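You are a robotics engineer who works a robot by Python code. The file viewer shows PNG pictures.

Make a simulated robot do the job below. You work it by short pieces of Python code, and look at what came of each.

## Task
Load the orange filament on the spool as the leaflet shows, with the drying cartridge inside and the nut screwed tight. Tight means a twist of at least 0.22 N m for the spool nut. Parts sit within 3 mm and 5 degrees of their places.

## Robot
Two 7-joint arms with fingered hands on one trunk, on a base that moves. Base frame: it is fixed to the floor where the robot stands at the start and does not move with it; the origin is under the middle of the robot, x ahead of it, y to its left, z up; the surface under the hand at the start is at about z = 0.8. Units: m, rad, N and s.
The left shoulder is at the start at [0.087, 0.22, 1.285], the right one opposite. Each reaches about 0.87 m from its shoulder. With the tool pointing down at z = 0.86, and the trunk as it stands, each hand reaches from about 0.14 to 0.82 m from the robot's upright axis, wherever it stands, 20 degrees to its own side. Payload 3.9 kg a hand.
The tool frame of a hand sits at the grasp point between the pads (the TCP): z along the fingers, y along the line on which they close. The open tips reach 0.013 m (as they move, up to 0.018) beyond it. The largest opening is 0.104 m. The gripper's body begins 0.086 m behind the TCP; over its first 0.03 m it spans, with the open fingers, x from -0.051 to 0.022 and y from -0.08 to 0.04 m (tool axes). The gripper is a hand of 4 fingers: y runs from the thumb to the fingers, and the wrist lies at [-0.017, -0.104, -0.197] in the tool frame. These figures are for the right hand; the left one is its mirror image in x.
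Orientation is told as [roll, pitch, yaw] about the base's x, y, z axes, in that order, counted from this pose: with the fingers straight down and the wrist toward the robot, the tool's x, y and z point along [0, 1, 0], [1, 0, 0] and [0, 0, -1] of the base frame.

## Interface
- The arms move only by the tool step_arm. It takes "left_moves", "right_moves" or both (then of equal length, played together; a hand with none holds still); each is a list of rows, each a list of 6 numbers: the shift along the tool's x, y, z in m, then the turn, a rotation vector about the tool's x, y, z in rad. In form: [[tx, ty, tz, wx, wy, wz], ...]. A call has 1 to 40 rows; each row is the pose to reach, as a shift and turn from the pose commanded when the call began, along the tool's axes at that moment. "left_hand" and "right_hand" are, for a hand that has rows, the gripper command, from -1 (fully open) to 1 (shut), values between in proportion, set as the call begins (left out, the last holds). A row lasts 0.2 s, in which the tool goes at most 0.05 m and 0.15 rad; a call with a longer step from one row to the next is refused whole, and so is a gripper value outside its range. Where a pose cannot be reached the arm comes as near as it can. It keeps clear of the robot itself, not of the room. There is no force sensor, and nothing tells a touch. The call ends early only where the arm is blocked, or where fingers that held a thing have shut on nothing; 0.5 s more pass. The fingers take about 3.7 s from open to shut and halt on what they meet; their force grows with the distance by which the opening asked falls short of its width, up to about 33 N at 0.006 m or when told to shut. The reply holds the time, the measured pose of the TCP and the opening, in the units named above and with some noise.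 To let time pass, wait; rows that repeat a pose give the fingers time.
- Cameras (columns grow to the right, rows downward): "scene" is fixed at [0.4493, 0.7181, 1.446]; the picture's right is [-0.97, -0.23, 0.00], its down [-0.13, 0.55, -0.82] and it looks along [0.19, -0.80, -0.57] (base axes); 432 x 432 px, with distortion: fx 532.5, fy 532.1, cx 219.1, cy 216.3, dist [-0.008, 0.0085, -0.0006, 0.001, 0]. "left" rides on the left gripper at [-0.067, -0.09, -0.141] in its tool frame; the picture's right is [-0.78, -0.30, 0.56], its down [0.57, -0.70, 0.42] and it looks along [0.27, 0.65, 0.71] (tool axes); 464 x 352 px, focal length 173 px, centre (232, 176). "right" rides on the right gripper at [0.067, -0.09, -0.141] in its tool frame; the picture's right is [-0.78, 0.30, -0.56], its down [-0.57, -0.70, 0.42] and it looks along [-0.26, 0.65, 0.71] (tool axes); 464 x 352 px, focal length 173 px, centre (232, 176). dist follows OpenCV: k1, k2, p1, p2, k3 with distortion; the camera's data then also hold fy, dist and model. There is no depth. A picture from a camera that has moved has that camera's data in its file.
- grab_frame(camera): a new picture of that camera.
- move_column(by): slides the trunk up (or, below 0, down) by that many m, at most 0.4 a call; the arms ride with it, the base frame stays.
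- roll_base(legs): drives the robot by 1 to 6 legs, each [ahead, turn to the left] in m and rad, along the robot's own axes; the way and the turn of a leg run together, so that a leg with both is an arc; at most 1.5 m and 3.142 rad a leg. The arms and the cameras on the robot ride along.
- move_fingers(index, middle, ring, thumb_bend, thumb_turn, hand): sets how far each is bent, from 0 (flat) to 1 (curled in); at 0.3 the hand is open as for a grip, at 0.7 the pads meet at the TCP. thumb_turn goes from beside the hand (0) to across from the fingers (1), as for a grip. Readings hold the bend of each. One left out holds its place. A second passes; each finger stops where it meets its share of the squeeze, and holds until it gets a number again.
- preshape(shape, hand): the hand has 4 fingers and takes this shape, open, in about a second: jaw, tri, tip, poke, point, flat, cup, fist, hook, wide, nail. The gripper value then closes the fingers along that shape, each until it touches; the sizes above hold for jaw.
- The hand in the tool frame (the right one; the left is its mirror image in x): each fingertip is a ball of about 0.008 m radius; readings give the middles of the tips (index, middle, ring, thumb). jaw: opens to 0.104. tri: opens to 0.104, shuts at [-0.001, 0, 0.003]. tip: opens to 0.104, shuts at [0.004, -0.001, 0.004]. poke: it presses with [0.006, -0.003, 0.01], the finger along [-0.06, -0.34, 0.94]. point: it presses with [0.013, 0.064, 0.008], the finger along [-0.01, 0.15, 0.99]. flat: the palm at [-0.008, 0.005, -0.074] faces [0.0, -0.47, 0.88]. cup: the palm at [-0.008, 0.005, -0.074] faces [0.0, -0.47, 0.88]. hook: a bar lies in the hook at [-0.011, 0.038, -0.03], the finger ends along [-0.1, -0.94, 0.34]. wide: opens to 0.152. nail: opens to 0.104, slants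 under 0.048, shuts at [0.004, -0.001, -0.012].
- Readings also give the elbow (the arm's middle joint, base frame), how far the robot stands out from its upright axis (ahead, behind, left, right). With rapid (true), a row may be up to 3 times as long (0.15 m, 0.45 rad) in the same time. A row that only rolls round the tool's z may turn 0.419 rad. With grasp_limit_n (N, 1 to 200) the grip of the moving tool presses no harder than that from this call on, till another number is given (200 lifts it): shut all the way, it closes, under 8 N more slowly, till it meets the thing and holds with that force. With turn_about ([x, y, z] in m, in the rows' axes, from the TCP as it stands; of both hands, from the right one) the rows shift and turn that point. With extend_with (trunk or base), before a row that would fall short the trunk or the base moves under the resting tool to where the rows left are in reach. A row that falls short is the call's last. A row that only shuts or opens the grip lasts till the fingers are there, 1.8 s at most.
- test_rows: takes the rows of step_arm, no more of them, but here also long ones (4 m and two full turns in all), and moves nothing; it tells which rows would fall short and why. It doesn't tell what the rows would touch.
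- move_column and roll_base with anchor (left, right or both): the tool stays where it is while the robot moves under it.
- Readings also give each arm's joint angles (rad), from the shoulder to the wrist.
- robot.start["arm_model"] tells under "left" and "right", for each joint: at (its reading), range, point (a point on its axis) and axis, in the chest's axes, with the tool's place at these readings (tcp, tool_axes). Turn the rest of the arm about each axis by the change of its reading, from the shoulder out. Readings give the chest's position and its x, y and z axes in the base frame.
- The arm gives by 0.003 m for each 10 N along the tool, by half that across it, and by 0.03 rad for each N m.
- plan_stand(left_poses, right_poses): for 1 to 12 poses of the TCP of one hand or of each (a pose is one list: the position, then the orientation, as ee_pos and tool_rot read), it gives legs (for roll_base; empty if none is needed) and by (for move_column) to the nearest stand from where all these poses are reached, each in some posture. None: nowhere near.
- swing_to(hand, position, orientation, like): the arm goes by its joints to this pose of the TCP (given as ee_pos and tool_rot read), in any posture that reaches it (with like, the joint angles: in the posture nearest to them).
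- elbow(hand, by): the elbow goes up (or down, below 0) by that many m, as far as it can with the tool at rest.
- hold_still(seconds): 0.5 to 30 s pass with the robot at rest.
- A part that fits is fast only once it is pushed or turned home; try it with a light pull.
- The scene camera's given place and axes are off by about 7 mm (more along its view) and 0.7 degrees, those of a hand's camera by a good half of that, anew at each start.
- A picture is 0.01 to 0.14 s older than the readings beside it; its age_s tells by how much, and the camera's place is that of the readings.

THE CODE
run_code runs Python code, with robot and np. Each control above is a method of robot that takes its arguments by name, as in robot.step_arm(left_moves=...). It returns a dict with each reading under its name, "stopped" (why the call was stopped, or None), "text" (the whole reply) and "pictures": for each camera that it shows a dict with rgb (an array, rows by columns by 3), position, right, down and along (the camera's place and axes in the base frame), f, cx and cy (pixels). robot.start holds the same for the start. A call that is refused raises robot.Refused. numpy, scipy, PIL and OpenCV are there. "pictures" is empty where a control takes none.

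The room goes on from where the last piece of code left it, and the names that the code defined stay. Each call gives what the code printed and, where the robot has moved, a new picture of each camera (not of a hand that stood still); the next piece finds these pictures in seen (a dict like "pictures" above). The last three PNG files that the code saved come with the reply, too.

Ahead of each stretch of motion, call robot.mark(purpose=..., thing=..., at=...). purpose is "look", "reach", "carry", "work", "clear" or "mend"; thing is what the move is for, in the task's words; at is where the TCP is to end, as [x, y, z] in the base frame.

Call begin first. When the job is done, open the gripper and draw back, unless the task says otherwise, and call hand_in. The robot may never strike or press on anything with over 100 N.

Request:
begin()

```text
The code runs in /workdir/runs/start0.
t: 0.0
left_ee_pos: [0.5136, 0.0879, 1.1536]
left_tool_rot: [0.0, 0.001, 0.0]
left_gripper_width: 0.1039
left_shape: jaw
left_bend: [0.3, 0.3, 0.3, 0.3, 0.98]
left_fingertips: [[-0.0125, 0.0591, 0.0027], [0.0105, 0.06, 0.0035], [0.0346, 0.0606, -0.0003], [0.0001, -0.0603, 0.0008]]
left_joint angles: [0.972, 0.979, -0.784, 2.337, 0.859, -1.73, 1.316]
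left_elbow: [0.296, 0.4109, 1.2226]
right_ee_pos: [0.4557, -0.4055, 1.0891]
right_tool_rot: [0.001, -0.003, -0.002]
right_gripper_width: 0.1038
right_shape: jaw
right_bend: [0.3, 0.3, 0.3, 0.3, 0.98]
right_fingertips: [[0.0119, 0.0587, 0.0032], [-0.01, 0.0594, 0.0042], [-0.0346, 0.0597, -0.0006], [0.0004, -0.0595, 0.0005]]
right_joint angles: [0.077, 2.546, -0.75, 2.292, 0.408, 0.042, 1.833]
right_elbow: [0.0798, -0.402, 1.5053]
trunk travel left (down, up): [-0.73, 0.21]
robot x, y, heading: [0.0011, 0.0007, -0.0]
stands out: [0.59, 0.235, 0.486, 0.494]
chest position: [-0.0001, -0.0002, 1.2766]
chest axes: [[1.0, 0.0, -0.0002], [0.0, 1.0, 0.0001], [0.0002, -0.0001, 1.0]]
at 0 s; pictures: scene, right, left
```

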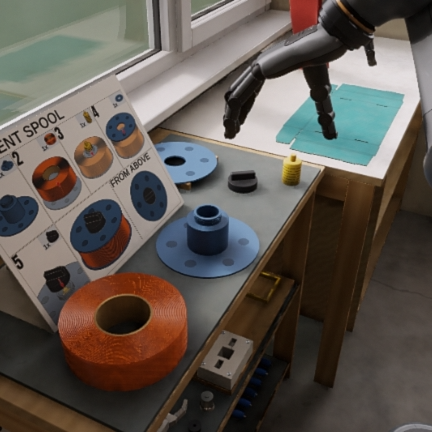

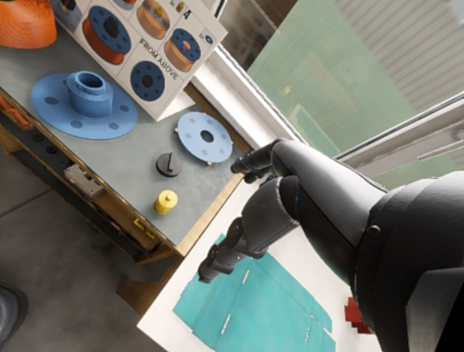

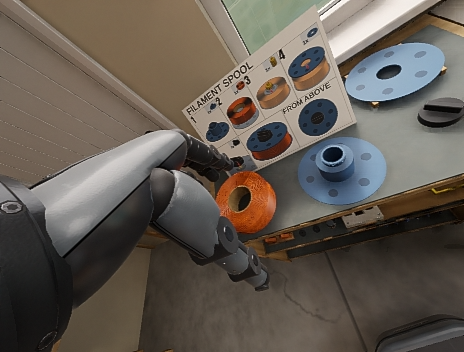

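```python
from PIL import Image
import cv2
P=robot.start['pictures']
for k,v in P.items():
    print(k,{a:b for a,b in v.items() if a!='rgb'})
    im=Image.fromarray(v['rgb']); im.resize((im.width*3,im.height*3),Image.LANCZOS).save(f'{k}_0.png')
print(robot.start.keys())
print(robot.start['arm_model'])
```

```text
scene {'position': array([0.4493, 0.7181, 1.446 ]), 'right': array([-0.9722, -0.2342,  0.    ]), 'down': array([-0.1324,  0.5495, -0.8249]), 'along': array([ 0.1932, -0.802 , -0.5652]), 'f': 532.5, 'cx': 219.1, 'cy': 216.3, 'fy': 532.1, 'dist': array([-0.008 ,  0.0085, -0.0006,  0.001 ,  0.    ]), 'model': 'radial', 'age_s': 0.042}
right {'position': array([ 0.3638, -0.3393,  1.2289]), 'right': array([ 0.2949, -0.776 ,  0.5575]), 'down': array([-0.7017, -0.5719, -0.4249]), 'along': array([ 0.6485, -0.266 , -0.7131]), 'f': 173.0, 'cx': 232.0, 'cy': 176.0, 'age_s': 0.043}
left {'position': array([0.4227, 0.0221, 1.2955]), 'right': array([-0.2972, -0.7761, -0.5562]), 'down': array([-0.6996,  0.5734, -0.4262]), 'along': array([ 0.6497,  0.2625, -0.7134]), 'f': 173.0, 'cx': 232.0, 'cy': 176.0, 'age_s': 0.048}
dict_keys(['stopped', 'text', 't', 'left_ee_pos', 'left_tool_rot', 'left_gripper_width', 'left_shape', 'left_bend', 'left_fingertips', 'left_joint angles', 'left_elbow', 'right_ee_pos', 'right_tool_rot', 'right_gripper_width', 'right_shape', 'right_bend', 'right_fingertips', 'right_joint angles', 'right_elbow', 'trunk travel left (down, up)', 'robot x, y, heading', 'stands out', 'chest position', 'chest axes', 'pictures', 'arm_model'])
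{'left': {'at': [0.9725, 0.97843, -0.78435, 2.33769, 0.85905, -1.72875, 1.31598], 'range': [[-1.15192, 2.96706], [-0.40143, 2.56563], [-2.56563, 2.56563], [0.03491, 2.51327], [-2.86234, 2.86234], [-2.00713, 2.00713], [-3.00197, 3.00197]], 'point': [[0.0698, 0.1536, 0.0001], [0.0868, 0.2205, 0.0086], [0.1426, 0.2837, -0.0116], [0.2956, 0.4127, -0.0542], [0.3366, 0.3112, -0.0258], [0.4084, 0.1053, 0.0739], [0.4415, 0.1053, 0.03]], 'axis': [[0.0, -0.9554, -0.2955], [0.5631, -0.2441, 0.7895], [-0.6433, -0.7292, 0.2334], [-0.0306, -0.2801, -0.9595], [-0.1044, 0.9556, -0.2756], [-0.7728, -0.2524, -0.5823], [-0.6018, 0.0, 0.7986]], 'slides': [False, False, False, False, False, False, False], 'tcp': [0.5128, 0.0885, -0.1226], 'tool_axes': [[-0.0002, 1.0, -0.0002], [1.0, 0.0002, 0.0], [0.0, -0.0002, -1.0]]}, 'right': {'at': [0.07767, 2.54609, -0.75084, 2.29162, 0.40911, 0.04136, 1.83207], 'range': [[-1.15192, 2.96706], [-0.40143, 2.56563], [-2.56563, 2.56563], [0.03491, 2.51327], [-2.86234, 2.86234], [-2.00713, 2.00713], [-3.00197, 3.00197]], 'point': [[0.0698, -0.1535, 0.0001], [0.0714, -0.2229, 0.0002], [0.0672, -0.2717, 0.0718], [0.0803, -0.4016, 0.2293], [0.161, -0.4294, 0.1551], [0.35, -0.423, 0.0077], [0.3831, -0.423, -0.0362]], 'axis': [[0.0, -0.9553, 0.2956], [-0.997, -0.0229, -0.0742], [-0.0486, -0.5615, 0.8261], [0.6359, 0.6204, 0.4591], [0.6108, -0.0408, -0.7908], [0.7711, 0.2577, 0.5823], [0.6028, -0.0008, -0.7979]], 'slides': [False, False, False, False, False, False, False], 'tcp': [0.4547, -0.4064, -0.1887], 'tool_axes': [[0.0009, 1.0, -0.0003], [1.0, -0.0009, 0.0012], [0.0012, -0.0003, -1.0]]}}
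at 0 s; pictures: scene_0.png, right_0.png, left_0.png
```

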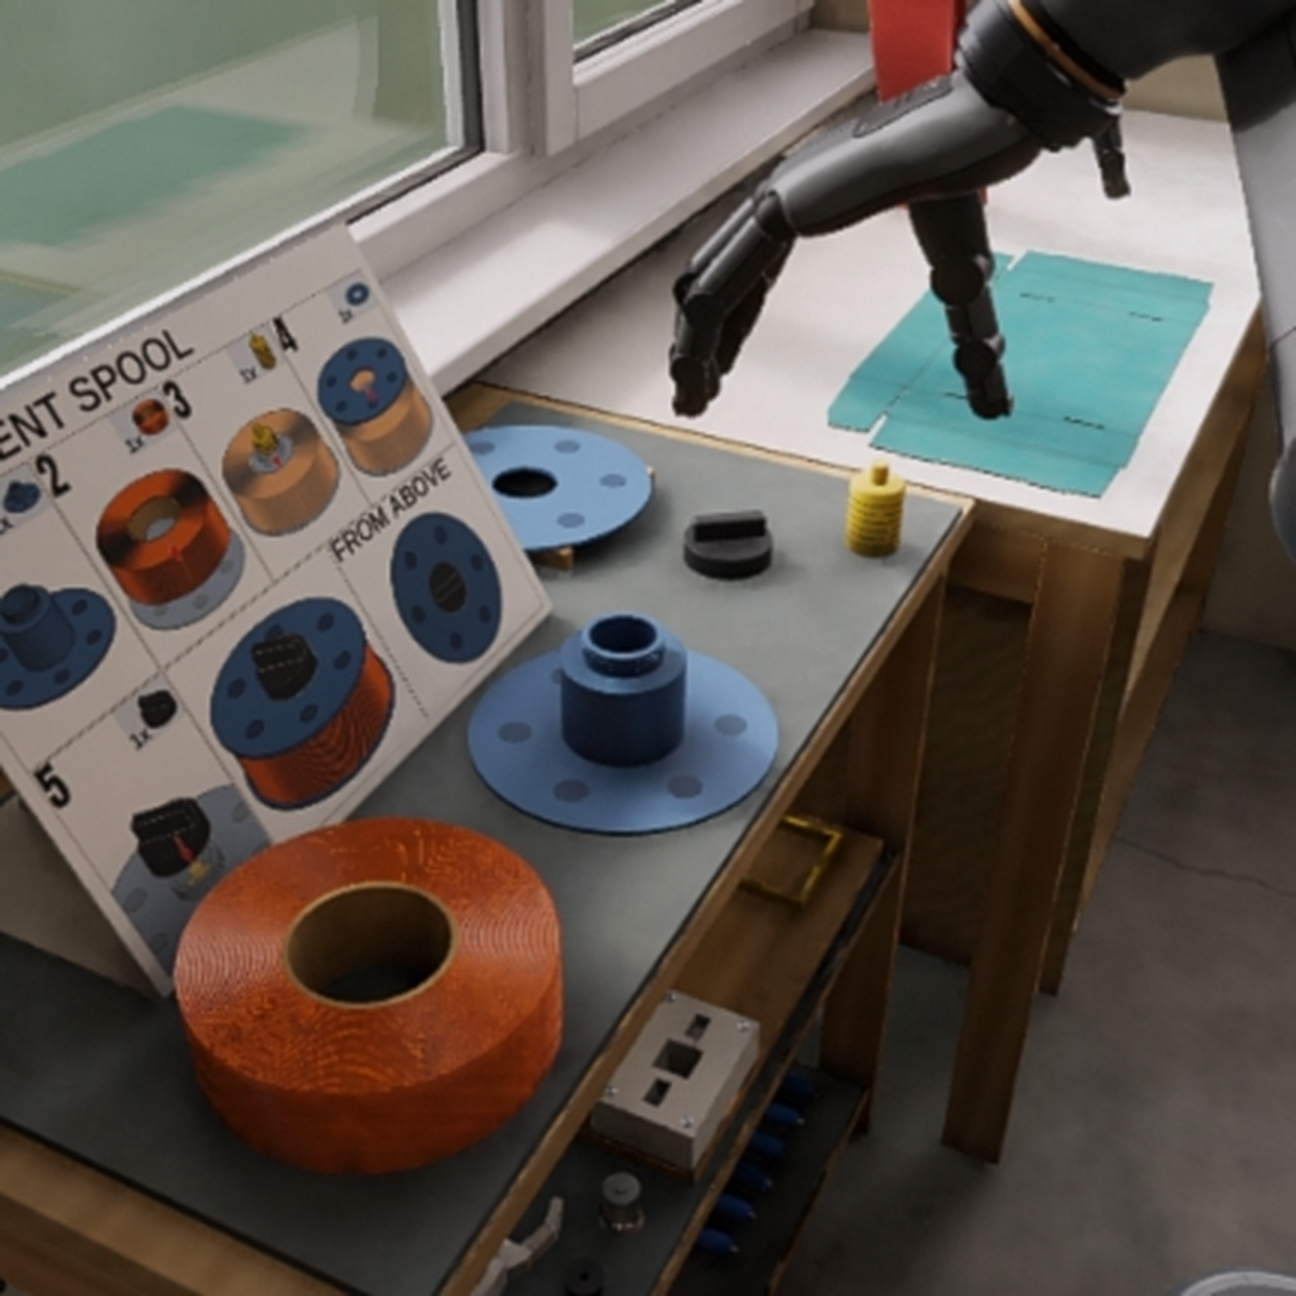

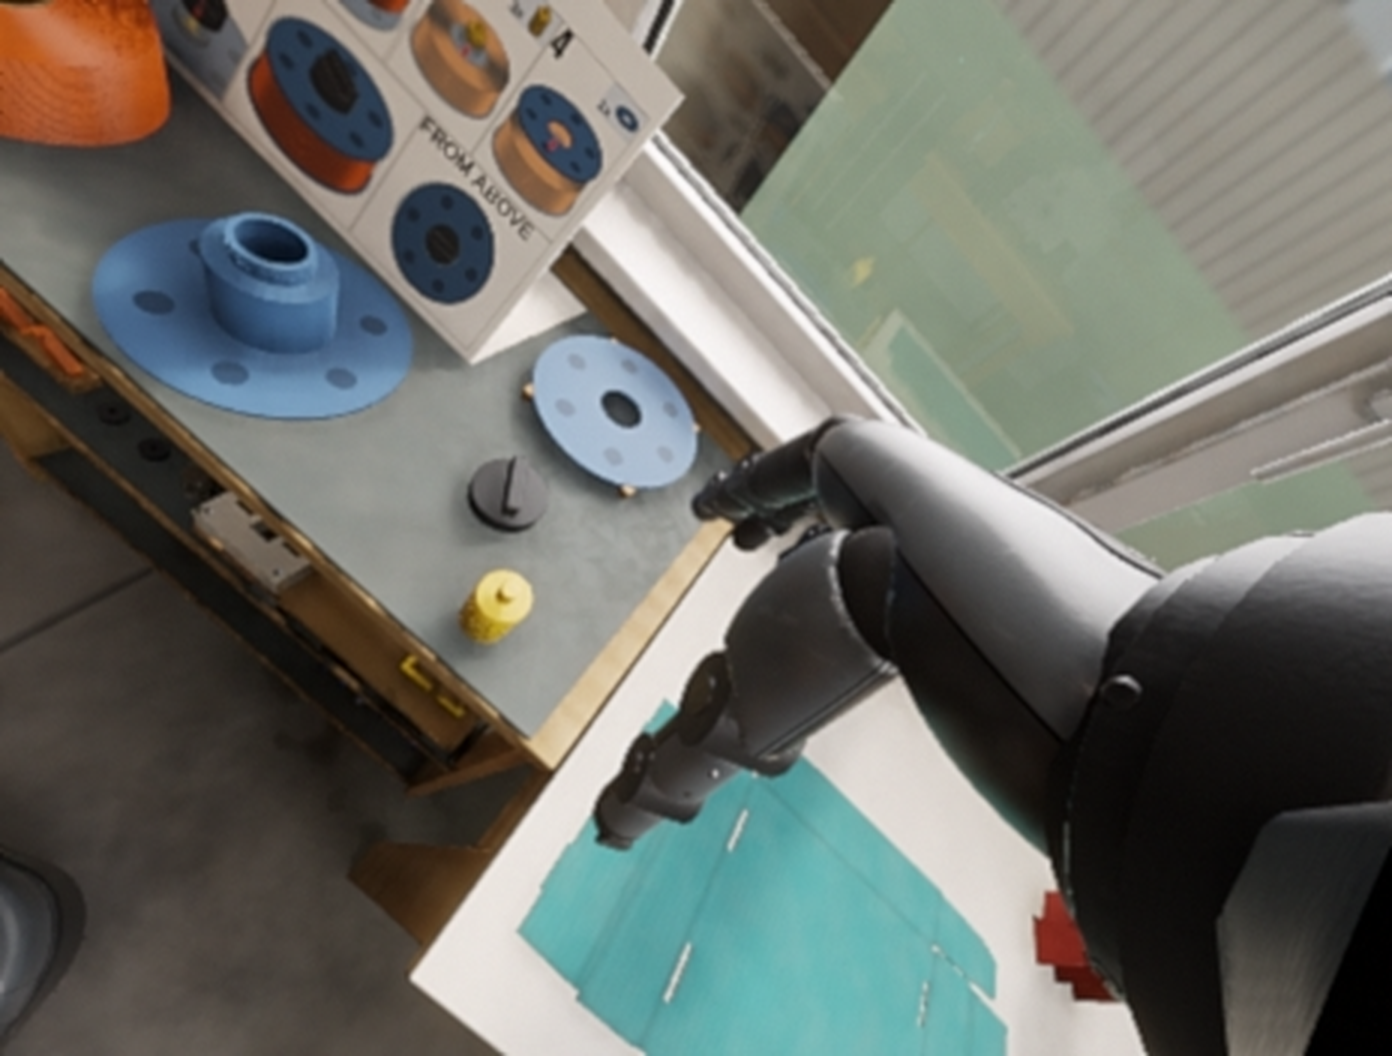

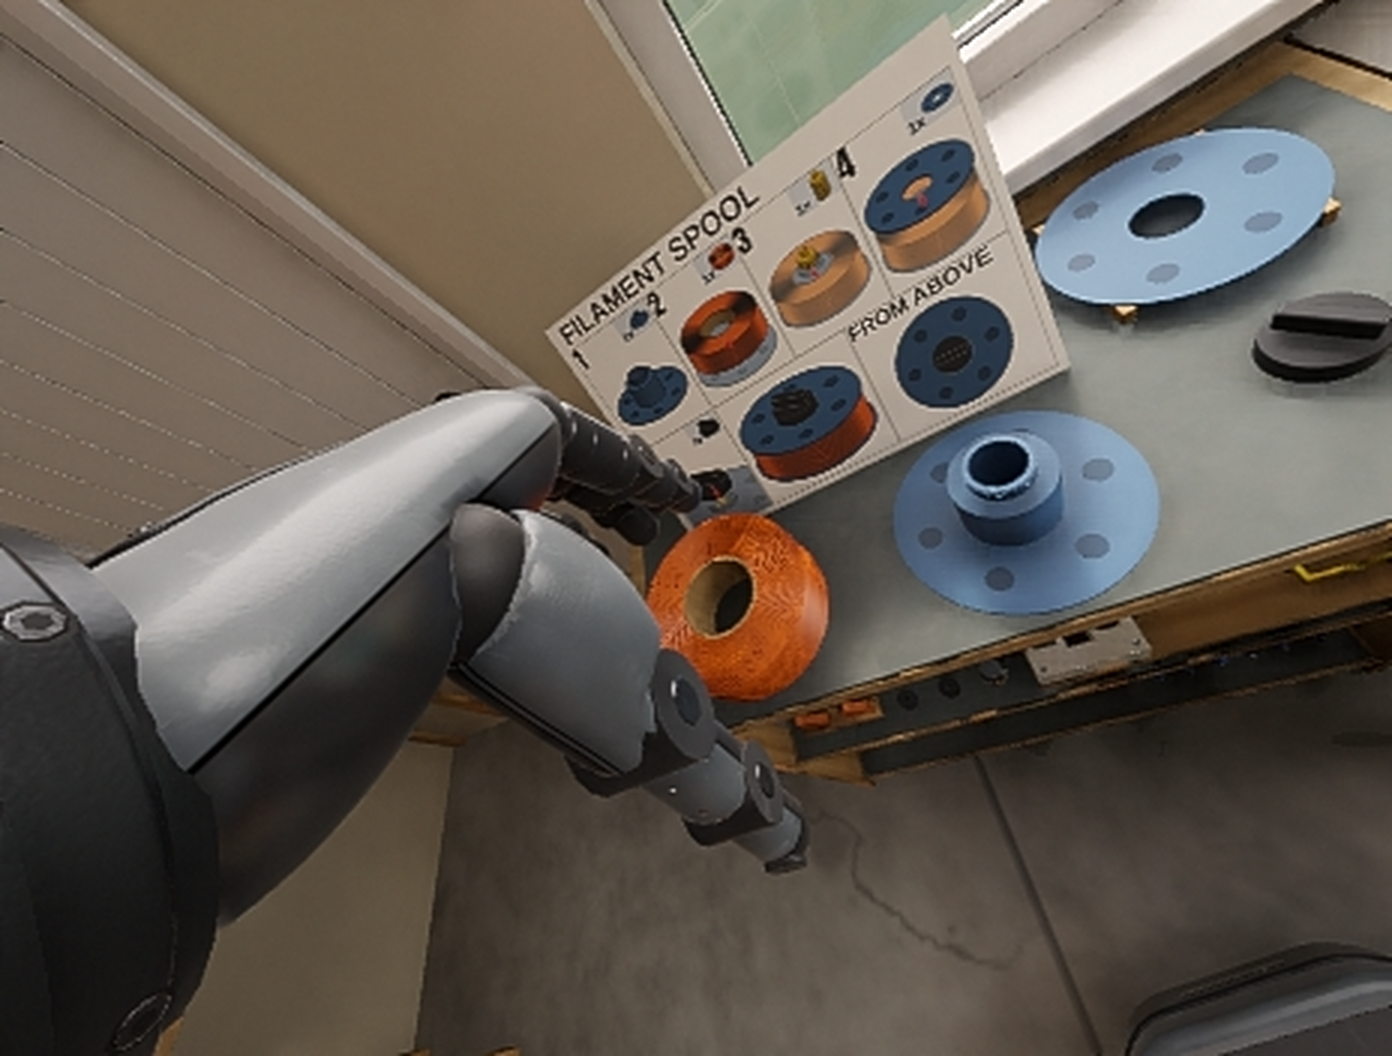

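```python
def grab(cam,n=6):
    fr=[robot.grab_frame(camera=cam)['pictures'][cam] for _ in range(n)]
    p=dict(fr[-1]); p['rgb']=np.mean([f['rgb'].astype(float) for f in fr],0).clip(0,255).astype(np.uint8)
    for k in ['position','right','down','along']:
        p[k]=np.mean([np.array(f[k]) for f in fr],0)
    return p
def crop(p,box,s,name,gamma=1.0,grid=0):
    x0,y0,x1,y1=box
    a=p['rgb'][y0:y1,x0:x1].astype(float)/255
    a=(a**gamma*255).astype(np.uint8)
    a=cv2.resize(a,None,fx=s,fy=s,interpolation=cv2.INTER_CUBIC)
    if grid:
        for x in range((x0//grid+1)*grid,x1,grid):
            X=int((x-x0+.5)*s); cv2.line(a,(X,0),(X,12),(0,255,0),1); cv2.putText(a,str(x),(X-12,24),0,.4,(0,255,0),1)
        for y in range((y0//grid+1)*grid,y1,grid):
            Y=int((y-y0+.5)*s); cv2.line(a,(0,Y),(12,Y),(0,255,0),1); cv2.putText(a,str(y),(14,Y+4),0,.4,(0,255,0),1)
    Image.fromarray(a).save(name); return a
S0=grab('scene',10);L0=grab('left',10);R0=grab('right',10)
r=robot.grab_frame(camera='scene'); print(r['text'])
crop(S0,(0,70,190,340),5,'a.png',0.8)
crop(L0,(175,0,365,180),7,'b.png',0.8)
crop(S0,(145,130,320,290),7,'c.png',0.7)
```

```text
taken
at 0 s; pictures: a.png, b.png, c.png
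```

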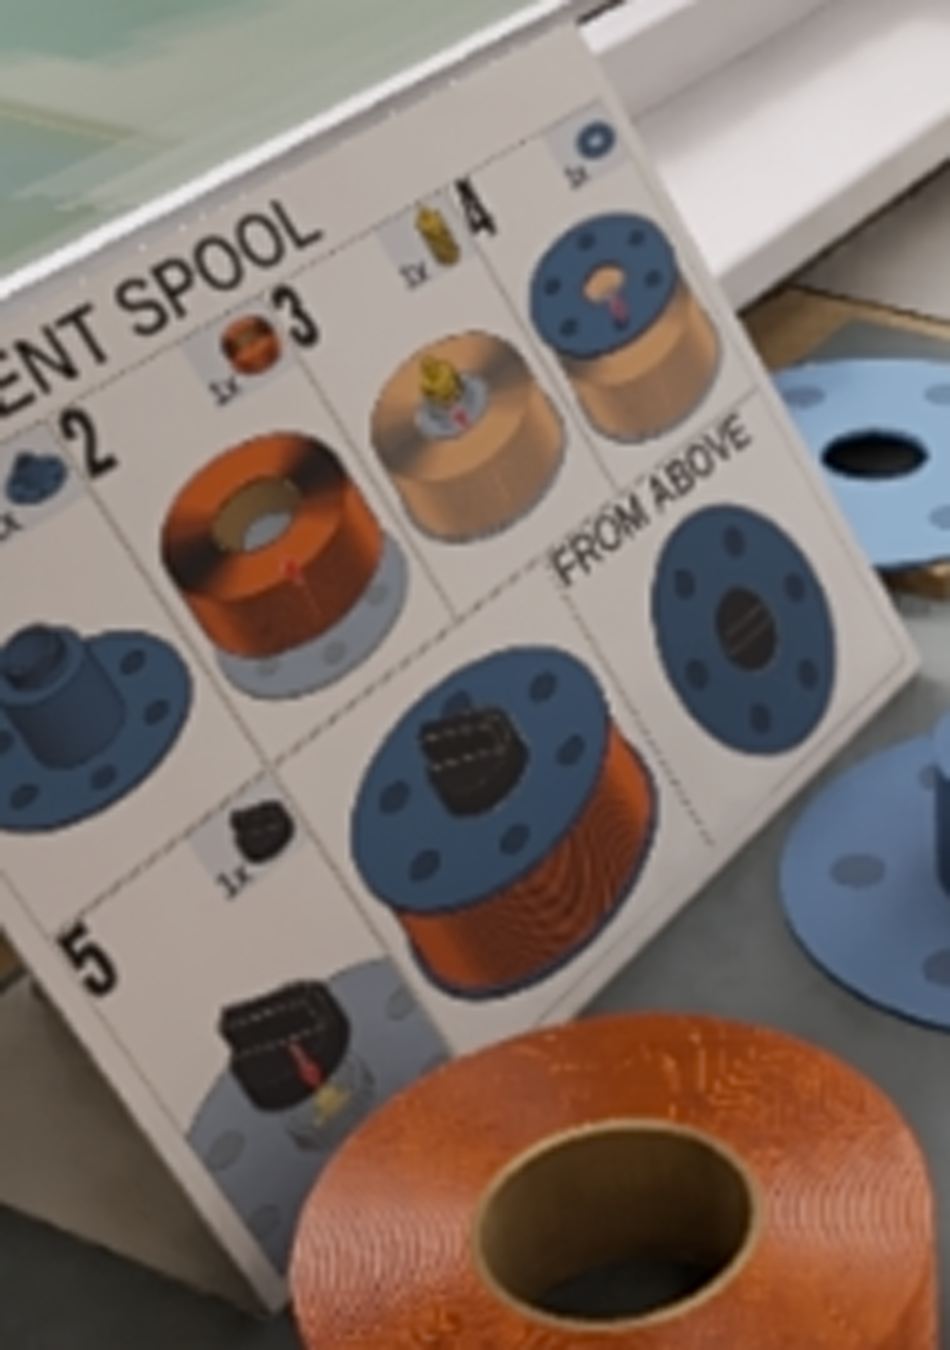

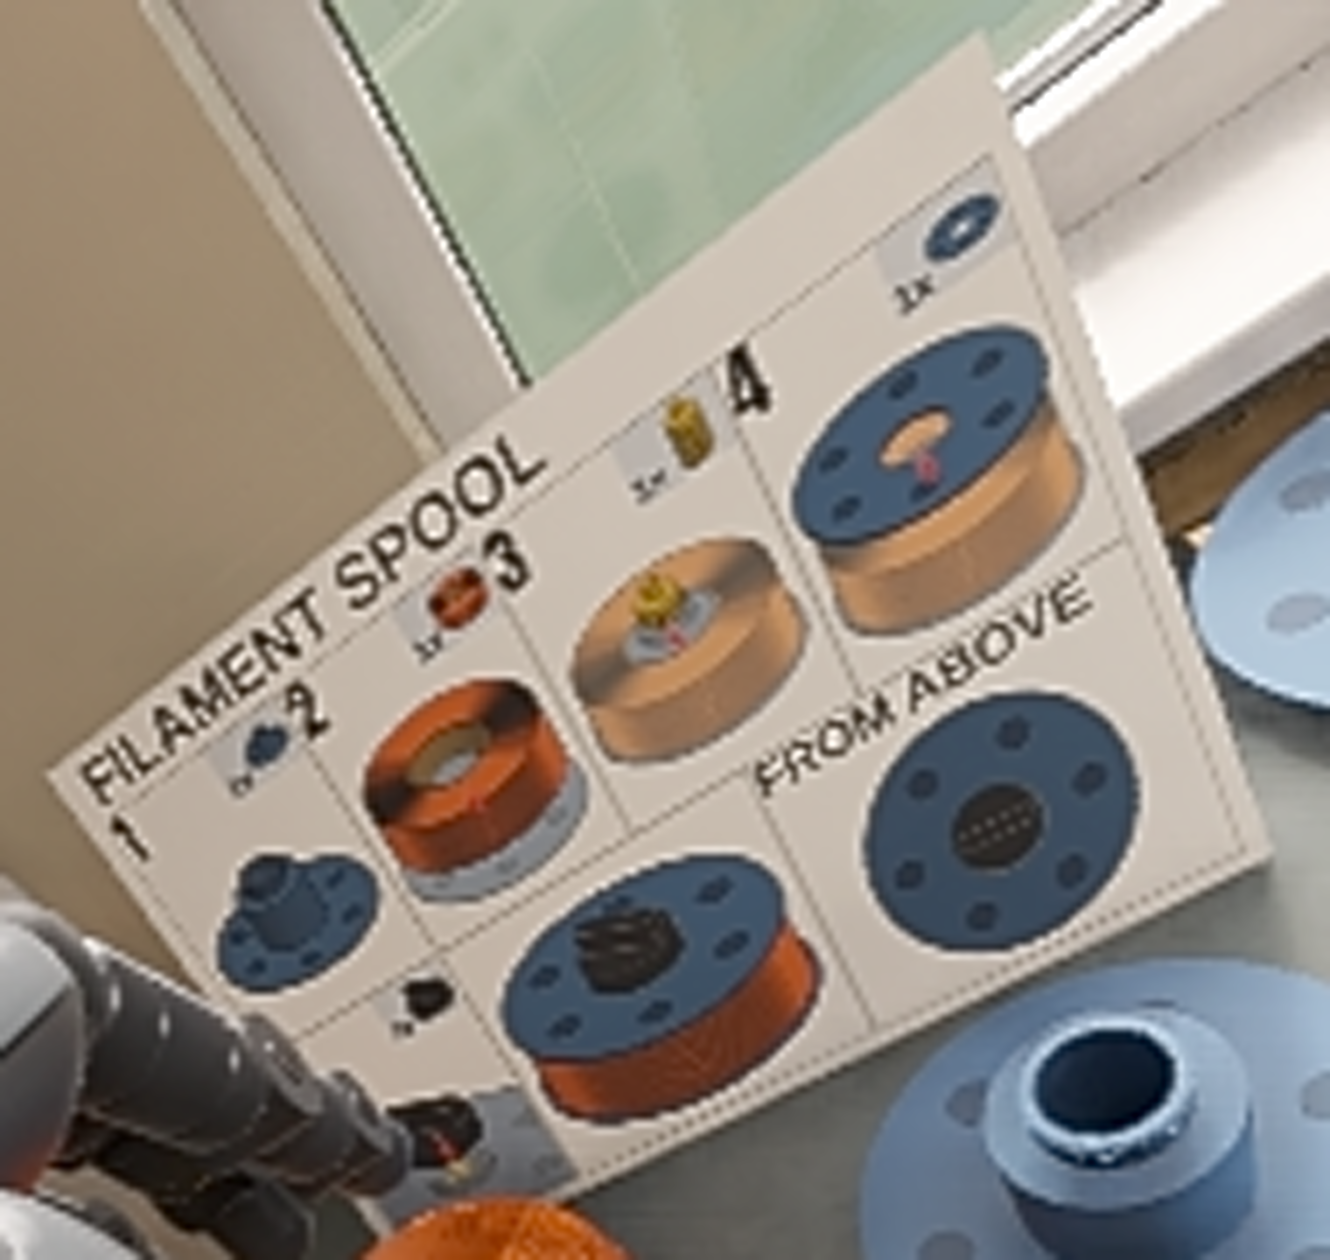

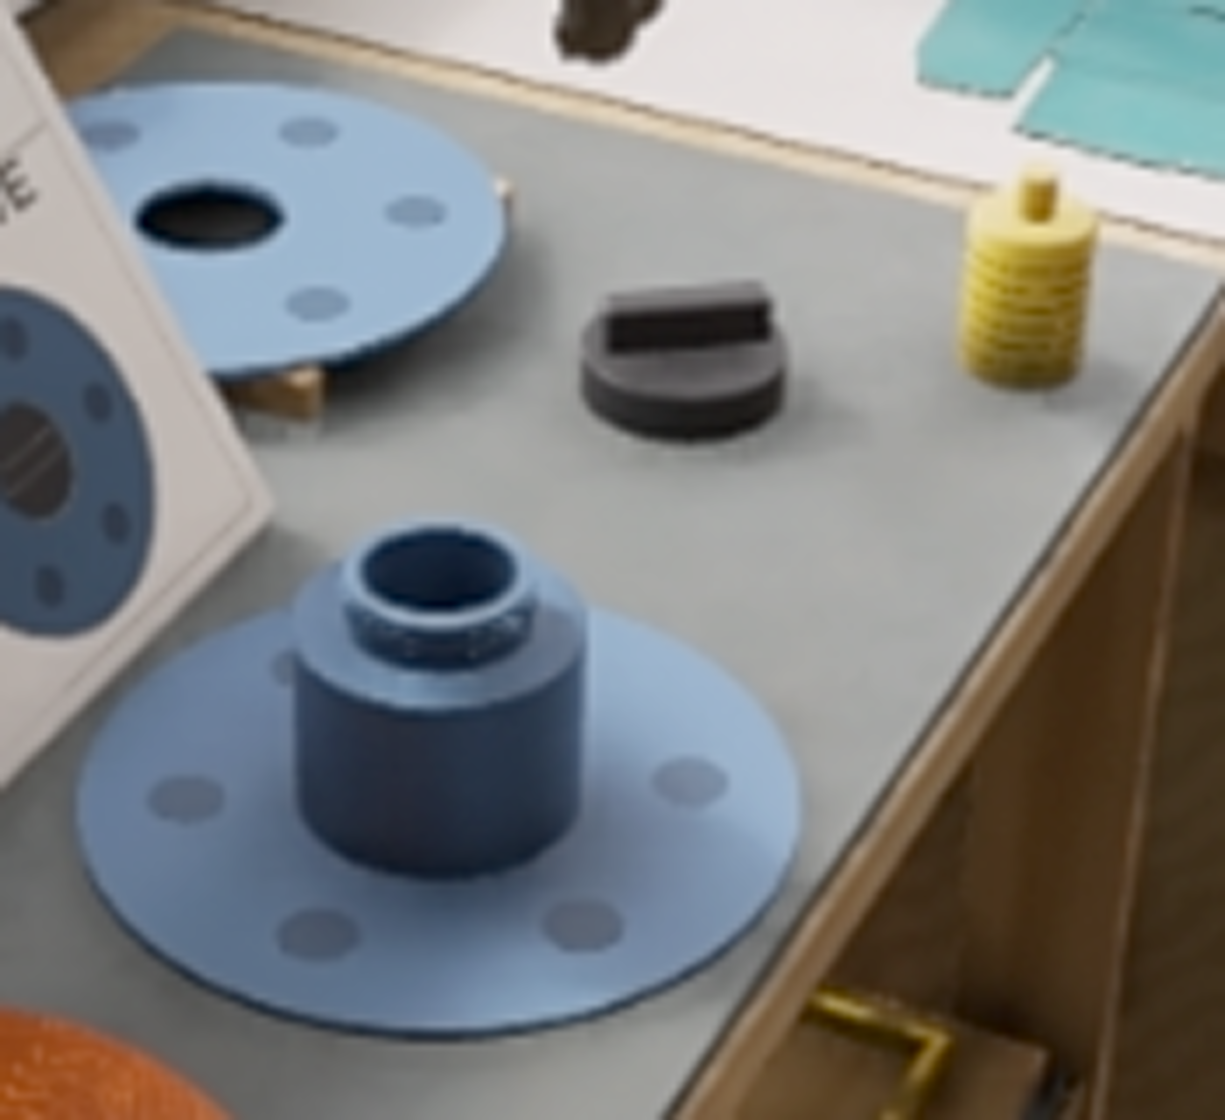

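```python
from scipy.spatial.transform import Rotation as Rot
from scipy.optimize import least_squares
def camR(p):
    M=np.array([p['right'],p['down'],p['along']],float); u,_,vt=np.linalg.svd(M); return u@vt
def proj(p,X):
    X=np.atleast_2d(X); c=(X-p['position'])@camR(p).T
    x=c[:,0]/c[:,2]; y=c[:,1]/c[:,2]
    if 'dist' in p:
        k1,k2,p1,p2,k3=p['dist']; r2=x*x+y*y; f=1+k1*r2+k2*r2**2+k3*r2**3
        x,y=x*f+2*p1*x*y+p2*(r2+2*x*x), y*f+p1*(r2+2*y*y)+2*p2*x*y
    return np.c_[p['f']*x+p['cx'],p.get('fy',p['f'])*y+p['cy']]
def ray(p,uv):
    K=np.array([[p['f'],0,p['cx']],[0,p.get('fy',p['f']),p['cy']],[0,0,1]])
    n=cv2.undistortPoints(np.array(uv,float).reshape(-1,1,2),K,np.array(p.get('dist',np.zeros(5)),float)).reshape(-1,2)
    d=np.c_[n,np.ones(len(n))]@camR(p); return d/np.linalg.norm(d,axis=1)[:,None]
def onz(p,uv,z):
    d=ray(p,uv); t=(z-p['position'][2])/d[:,2]; return p['position']+t[:,None]*d
def tri(obs):
    A=np.zeros((3,3));b=np.zeros(3)
    for p,uv in obs:
        d=ray(p,uv)[0]; M=np.eye(3)-np.outer(d,d); A+=M; b+=M@p['position']
    X=np.linalg.solve(A,b); return X,[np.round(proj(p,X)[0]-uv,1) for p,uv in obs]
np.set_printoptions(precision=4,suppress=True,linewidth=160)
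crop(R0,(20,55,250,225),6,'a.png',0.8,10)
crop(L0,(285,30,464,215),7,'b.png',0.8,10)
crop(S0,(145,130,320,290),7,'c.png',0.7,10)
```

```text
at 0 s; pictures: a.png, b.png, c.png
```

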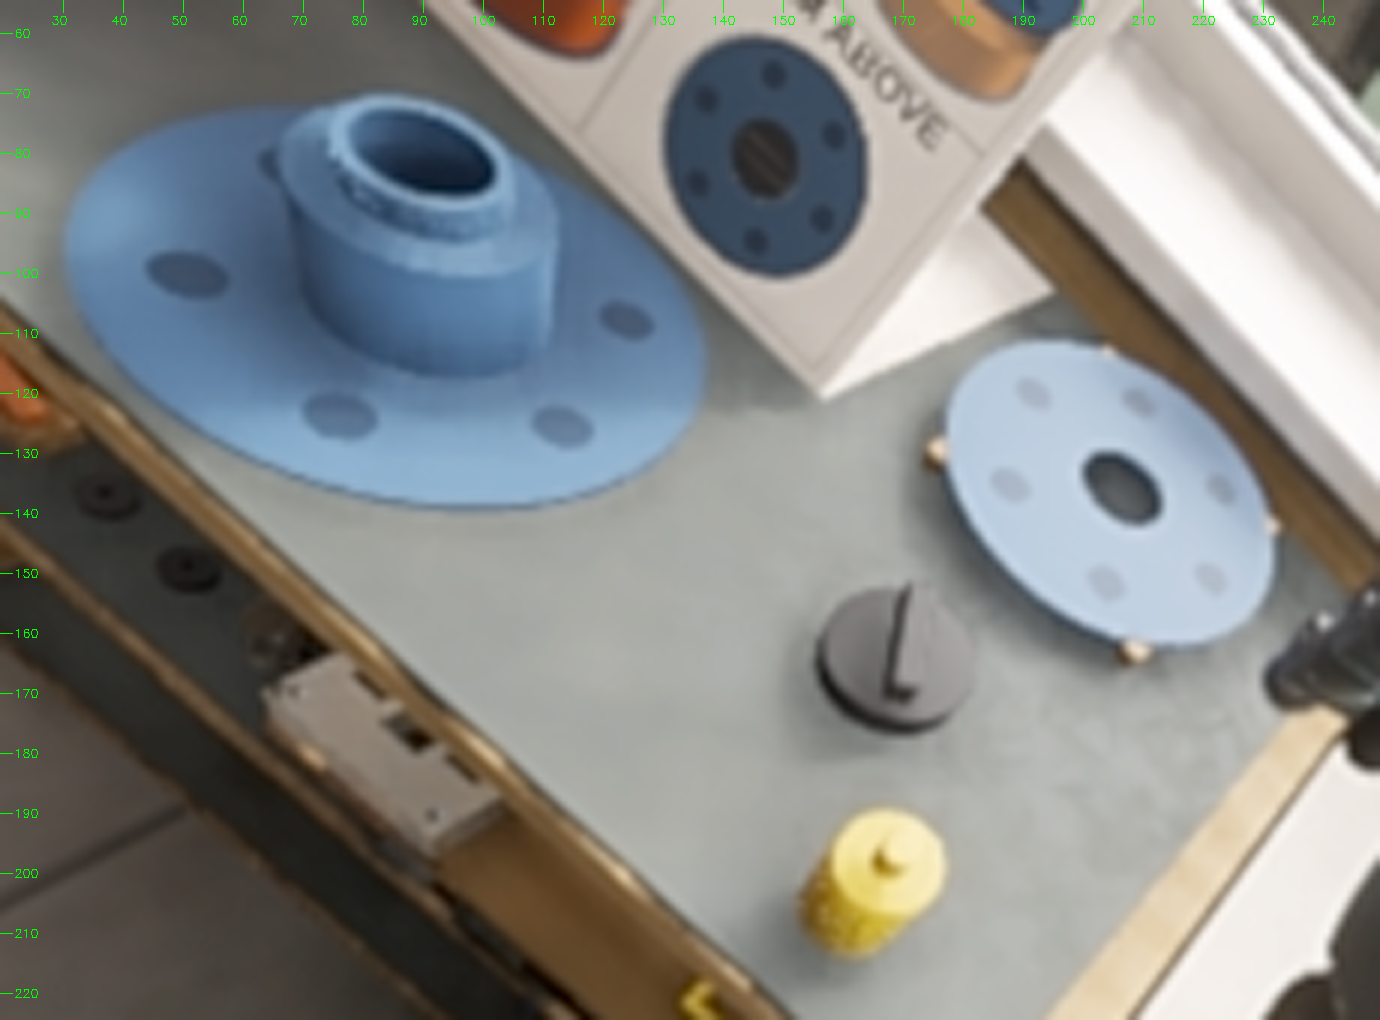

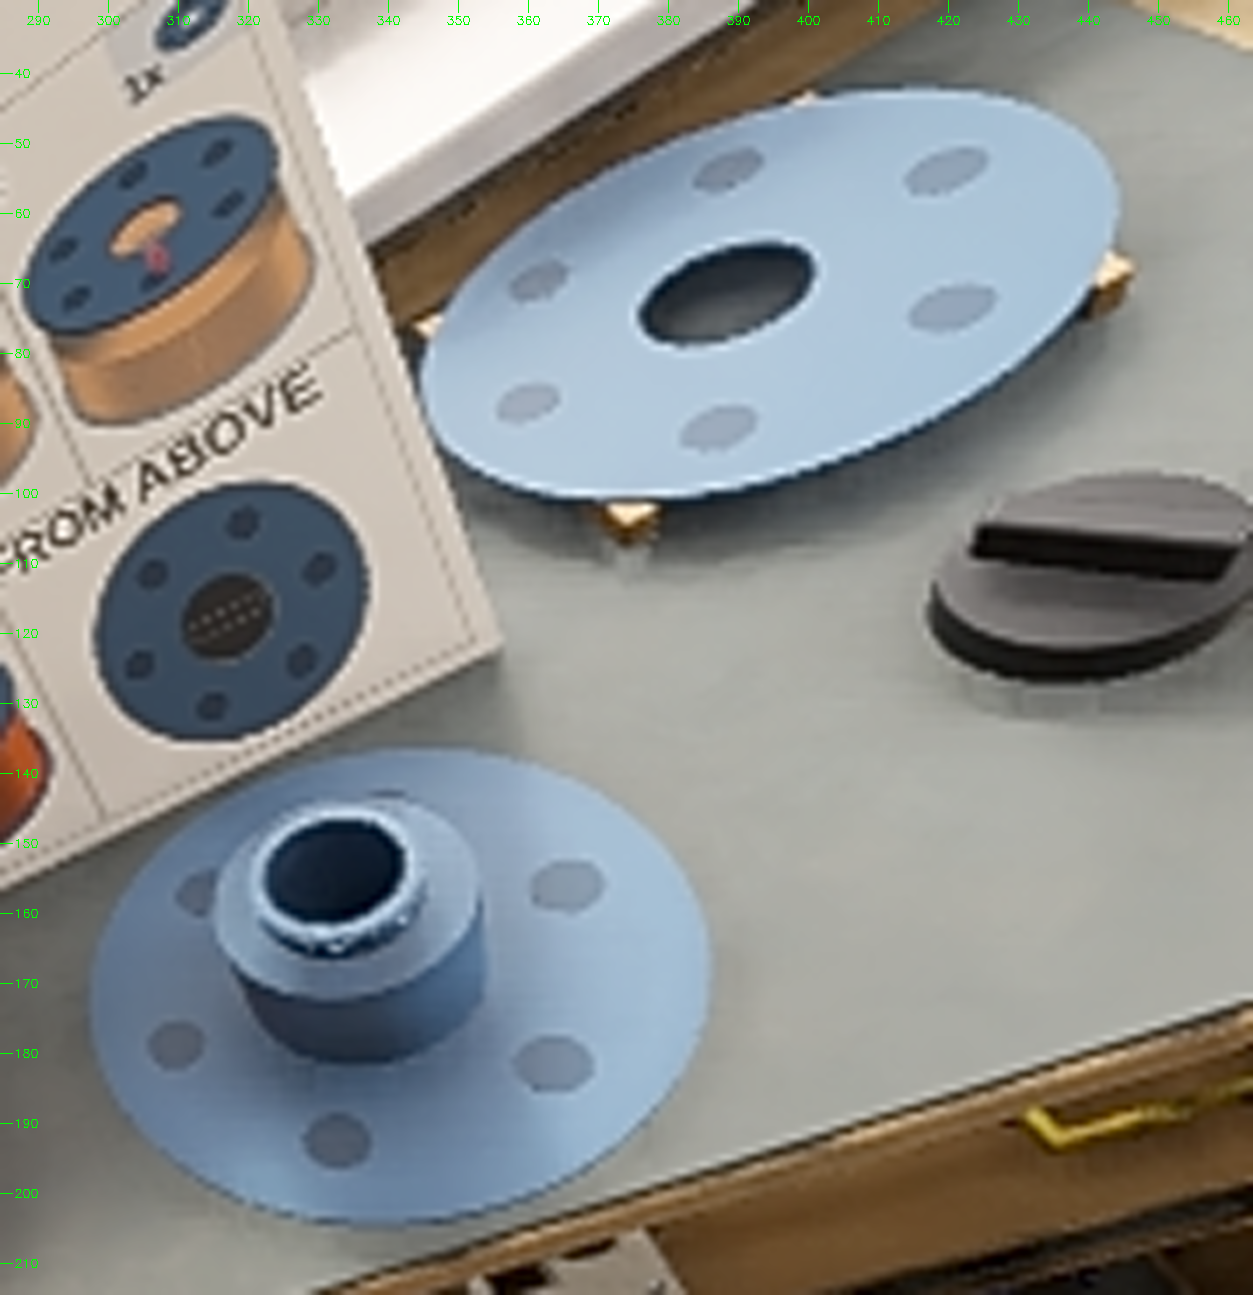

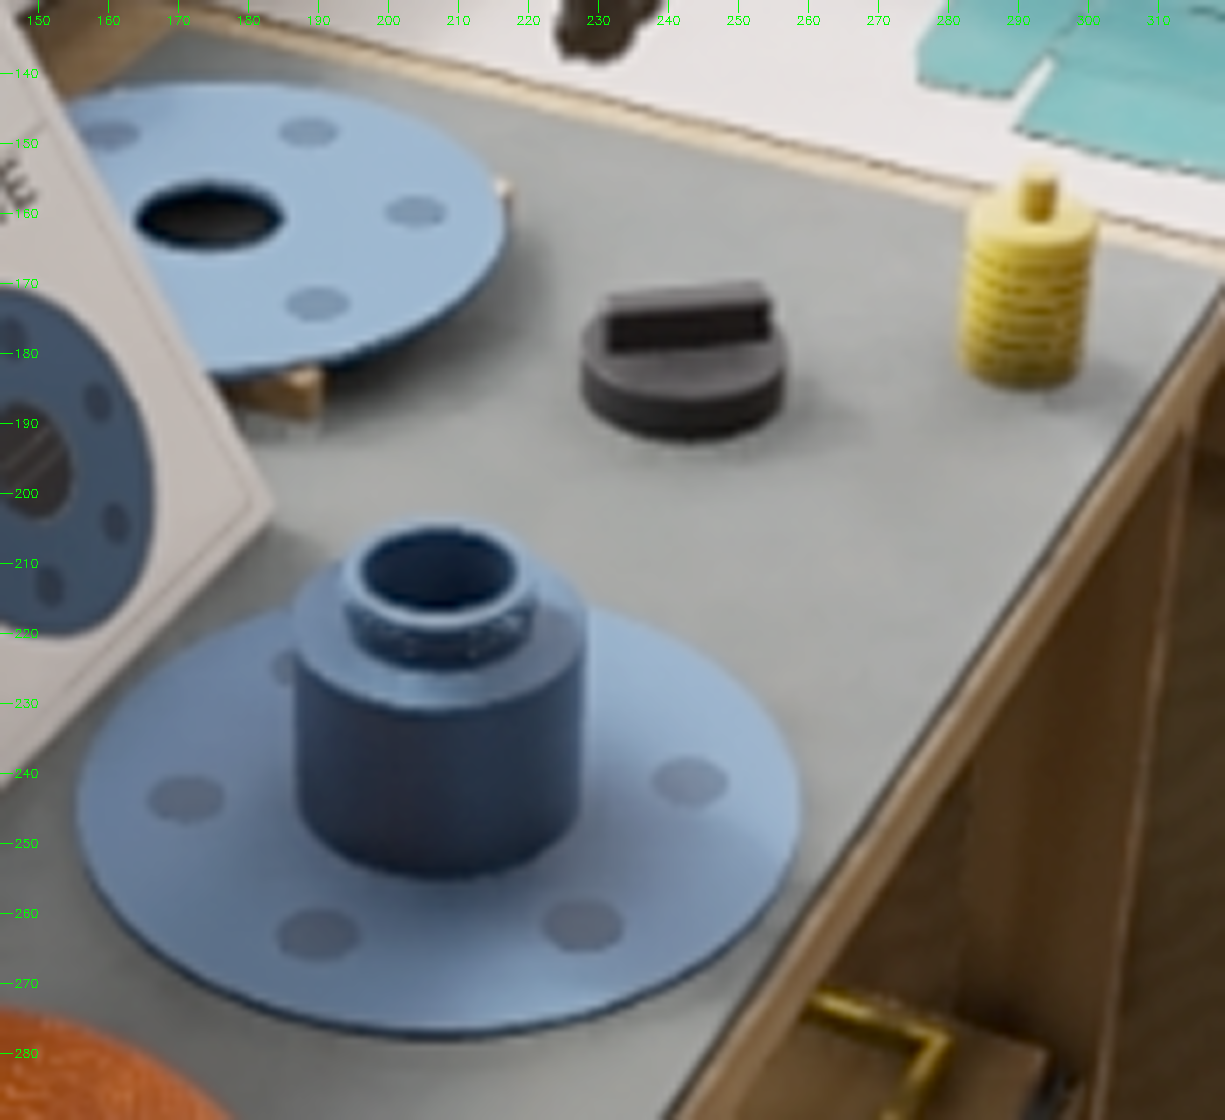

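```python
def U(o,s): return lambda X,Y: np.array([o[0]+X/s-.5,o[1]+Y/s-.5])
us=U((145,130),7);ul=U((285,30),7);ur=U((20,55),6)
print('hub',tri([(S0,us(439,571)),(L0,ul(335,871)),(R0,ur(422,153))]))
print('fl',tri([(S0,us(210,216)),(L0,ul(727,294)),(R0,ur(1122,488))]))
print('cart',tri([(S0,us(1040,173)),(R0,ur(893,855))]))
print('leaf',tri([(S0,us(273,512)),(L0,ul(500,648)),(R0,ur(822,397))]))
for nm,p,u,pts in [('S',S0,us,[(186,798),(318,934),(582,925),(689,782)]),('L',L0,ul,[(176,1045),(338,1140),(554,1063),(567,885)]),('R',R0,ur,[(187,274),(339,416),(563,427),(627,320)])]:
    print(nm,onz(p,[u(*q) for q in pts],0.805))
for nm,p,u,pts in [('S',S0,us,[(108,133),(308,131),(415,212),(316,303)]),('L',L0,ul,[(538,280),(728,169),(946,170),(953,307),(718,428),(527,402)]),('R',R0,ur,[(1033,393),(1139,402),(1222,489),(1211,578),(1106,582),(1010,485)])]:
    print(nm,onz(p,[u(*q) for q in pts],0.825))
```

```text
hub (array([ 0.6613, -0.086 ,  0.8849]), [array([2.4, 1.5]), array([-0.8, -0.2]), array([ 2. , -0.8])])
fl (array([ 0.8114, -0.3533,  0.832 ]), [array([2.4, 1.7]), array([-1.6,  1.1]), array([ 2. , -1.1])])
cart (array([ 0.5327, -0.3581,  0.8816]), [array([2. , 1.3]), array([ 1.9, -2. ])])
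leaf (array([ 0.748 , -0.2102,  0.8118]), [array([2.1, 1.5]), array([-0.8, -0.1]), array([ 1.4, -0.8])])
S [[ 0.7386 -0.0763  0.805 ]
 [ 0.6855 -0.0269  0.805 ]
 [ 0.6171 -0.0473  0.805 ]
 [ 0.6016 -0.117   0.805 ]]
L [[ 0.6781 -0.0166  0.805 ]
 [ 0.6095 -0.0395  0.805 ]
 [ 0.5941 -0.1103  0.805 ]
 [ 0.6477 -0.1587  0.805 ]]
R [[ 0.6106 -0.0349  0.805 ]
 [ 0.5954 -0.1031  0.805 ]
 [ 0.6475 -0.1506  0.805 ]
 [ 0.7152 -0.1288  0.805 ]]
S [[ 0.8787 -0.4237  0.825 ]
 [ 0.8087 -0.4422  0.825 ]
 [ 0.7552 -0.3918  0.825 ]
 [ 0.771  -0.3224  0.825 ]]
L [[ 0.8885 -0.342   0.825 ]
 [ 0.8729 -0.4124  0.825 ]
 [ 0.8033 -0.4339  0.825 ]
 [ 0.7493 -0.3853  0.825 ]
 [ 0.7649 -0.3142  0.825 ]
 [ 0.8337 -0.293   0.825 ]]
R [[ 0.8257 -0.282   0.825 ]
 [ 0.8783 -0.3295  0.825 ]
 [ 0.8633 -0.3984  0.825 ]
 [ 0.7952 -0.4188  0.825 ]
 [ 0.7439 -0.3711  0.825 ]
 [ 0.7584 -0.3037  0.825 ]]
at 0 s; pictures: none, as the robot has not moved
```

```python
def corr(p,c):
    q=dict(p); R=camR(p); q['position']=p['position']+R.T@c[:3]
    R2=Rot.from_rotvec(c[3:]).as_matrix().T@R
    q['right'],q['down'],q['along']=R2; return q
S0['cam']='scene';L0['cam']='left';R0['cam']='right'
OBS=[]
def add(name,p,uv): OBS.append((name,p,np.array(uv,float)))
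for n,a,b,c in [('hub',(439,571),(335,871),(422,153)),('fl',(210,216),(727,294),(1122,488)),('cart',(1040,173),None,(893,855)),('leaf',(273,512),(500,648),(822,397)),
 ('b0',(186,798),None,None),('b1',(318,934),(176,1045),None),('b2',(582,925),(338,1140),(187,274)),('b3',(689,782),(554,1063),(339,416)),('b4',None,(567,885),(563,427)),('b5',None,None,(627,320)),
 ('f0',None,(538,280),(1139,402)),('f5',(108,133),(728,169),(1222,489)),('f4',(308,131),(946,170),(1211,578)),('f3',(415,212),(953,307),(1106,582)),('f2',(316,303),(718,428),(1010,485)),('f1',None,(527,402),(1033,393))]:
    if a: add(n,S0,us(*a))
    if b: add(n,L0,ul(*b))
    if c: add(n,R0,ur(*c))
def model(x):
    b=x[18:23];f=x[23:27]; r=b[4]; pts={}
    for i in range(6):
        pts[f'b{i}']=b[:3]+r*np.array([np.cos(b[3]+i*np.pi/3),np.sin(b[3]+i*np.pi/3),0])
        pts[f'f{i}']=f[:3]+r*np.array([np.cos(f[3]+i*np.pi/3),np.sin(f[3]+i*np.pi/3),0])
    pts['hub']=np.array([b[0],b[1],x[27]]);pts['fl']=f[:3];pts['cart']=x[28:31];pts['leaf']=x[31:34]
    return pts
ci={'scene':0,'left':6,'right':12}
sig=np.r_[[.004,.004,.007],[.007]*3,[.0025]*3,[.004]*3,[.0025]*3,[.004]*3]
def res(x):
    pts=model(x); r=[]
    for n,p,uv in OBS:
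        i=ci[p['cam']]; r+=list((proj(corr(p,x[i:i+6]),pts[n])[0]-uv)/0.3)
    return np.r_[r,x[:18]/sig]
x0=np.r_[np.zeros(18),.66,-.086,.805,.3,.072,.81,-.35,.83,.3,.885,.53,-.358,.88,.748,-.21,.81]
s=least_squares(res,x0);x=s.x
print(x[:18].reshape(3,6),x[18:],s.cost); print(np.sqrt(np.diag(np.linalg.inv(s.jac.T@s.jac)))[18:])
print(np.round(s.fun,1))
C={k:x[i:i+6].copy() for k,i in ci.items()}
crop(S0,(45,260,200,400),8,'a.png',0.7,10)
crop(L0,(205,160,290,245),12,'b.png',0.7,10)
```

```text
[[ 0.0005 -0.0005  0.0011 -0.0063  0.0078 -0.007 ]
 [ 0.0012  0.0012  0.0054 -0.0039 -0.0003  0.006 ]
 [ 0.0028 -0.0001 -0.0047  0.0005 -0.0036 -0.0037]] [ 0.6569 -0.0822  0.8105  0.3085  0.0702  0.8065 -0.3495  0.8297  0.3071  0.8843  0.5276 -0.3576  0.8788  0.7423 -0.2062  0.8103] 21.947709206304502
[0.0026 0.0021 0.0036 0.0044 0.0005 0.0037 0.0029 0.0039 0.004  0.0032 0.0024 0.0026 0.0038 0.0032 0.0024 0.0039]
[-0.7  0.2 -1.   0.   1.4 -0.1 -0.4 -0.1 -1.2 -0.3  1.1 -0.7  0.8  0.6  0.6 -0.7 -0.7  0.3  0.8 -1.  -1.2  0.1  0.   0.6  0.5  0.1  1.2 -0.6  0.3 -0.6  0.2
 -0.  -1.2 -0.4 -0.3 -0.8 -0.5  0.  -0.4  0.3 -0.3  0.1 -0.5  0.4 -0.1  1.   0.4  0.8  0.2  0.2  0.5  1.2  0.6  0.3 -0.2  0.3 -0.2 -0.3  0.5 -0.1  0.5  0.2
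 -0.1 -0.8 -0.4  0.3  0.3  0.6  0.5 -0.3  0.5  0.2 -0.4 -0.8 -0.3  0.6  0.3 -0.3  0.1 -0.1  0.2 -0.9  1.1 -1.   0.5  0.5  2.2 -1.  -0.1  1.5  1.1 -0.  -1.9
  0.1 -0.9 -0.9]
at 0 s; pictures: a.png, b.png
```

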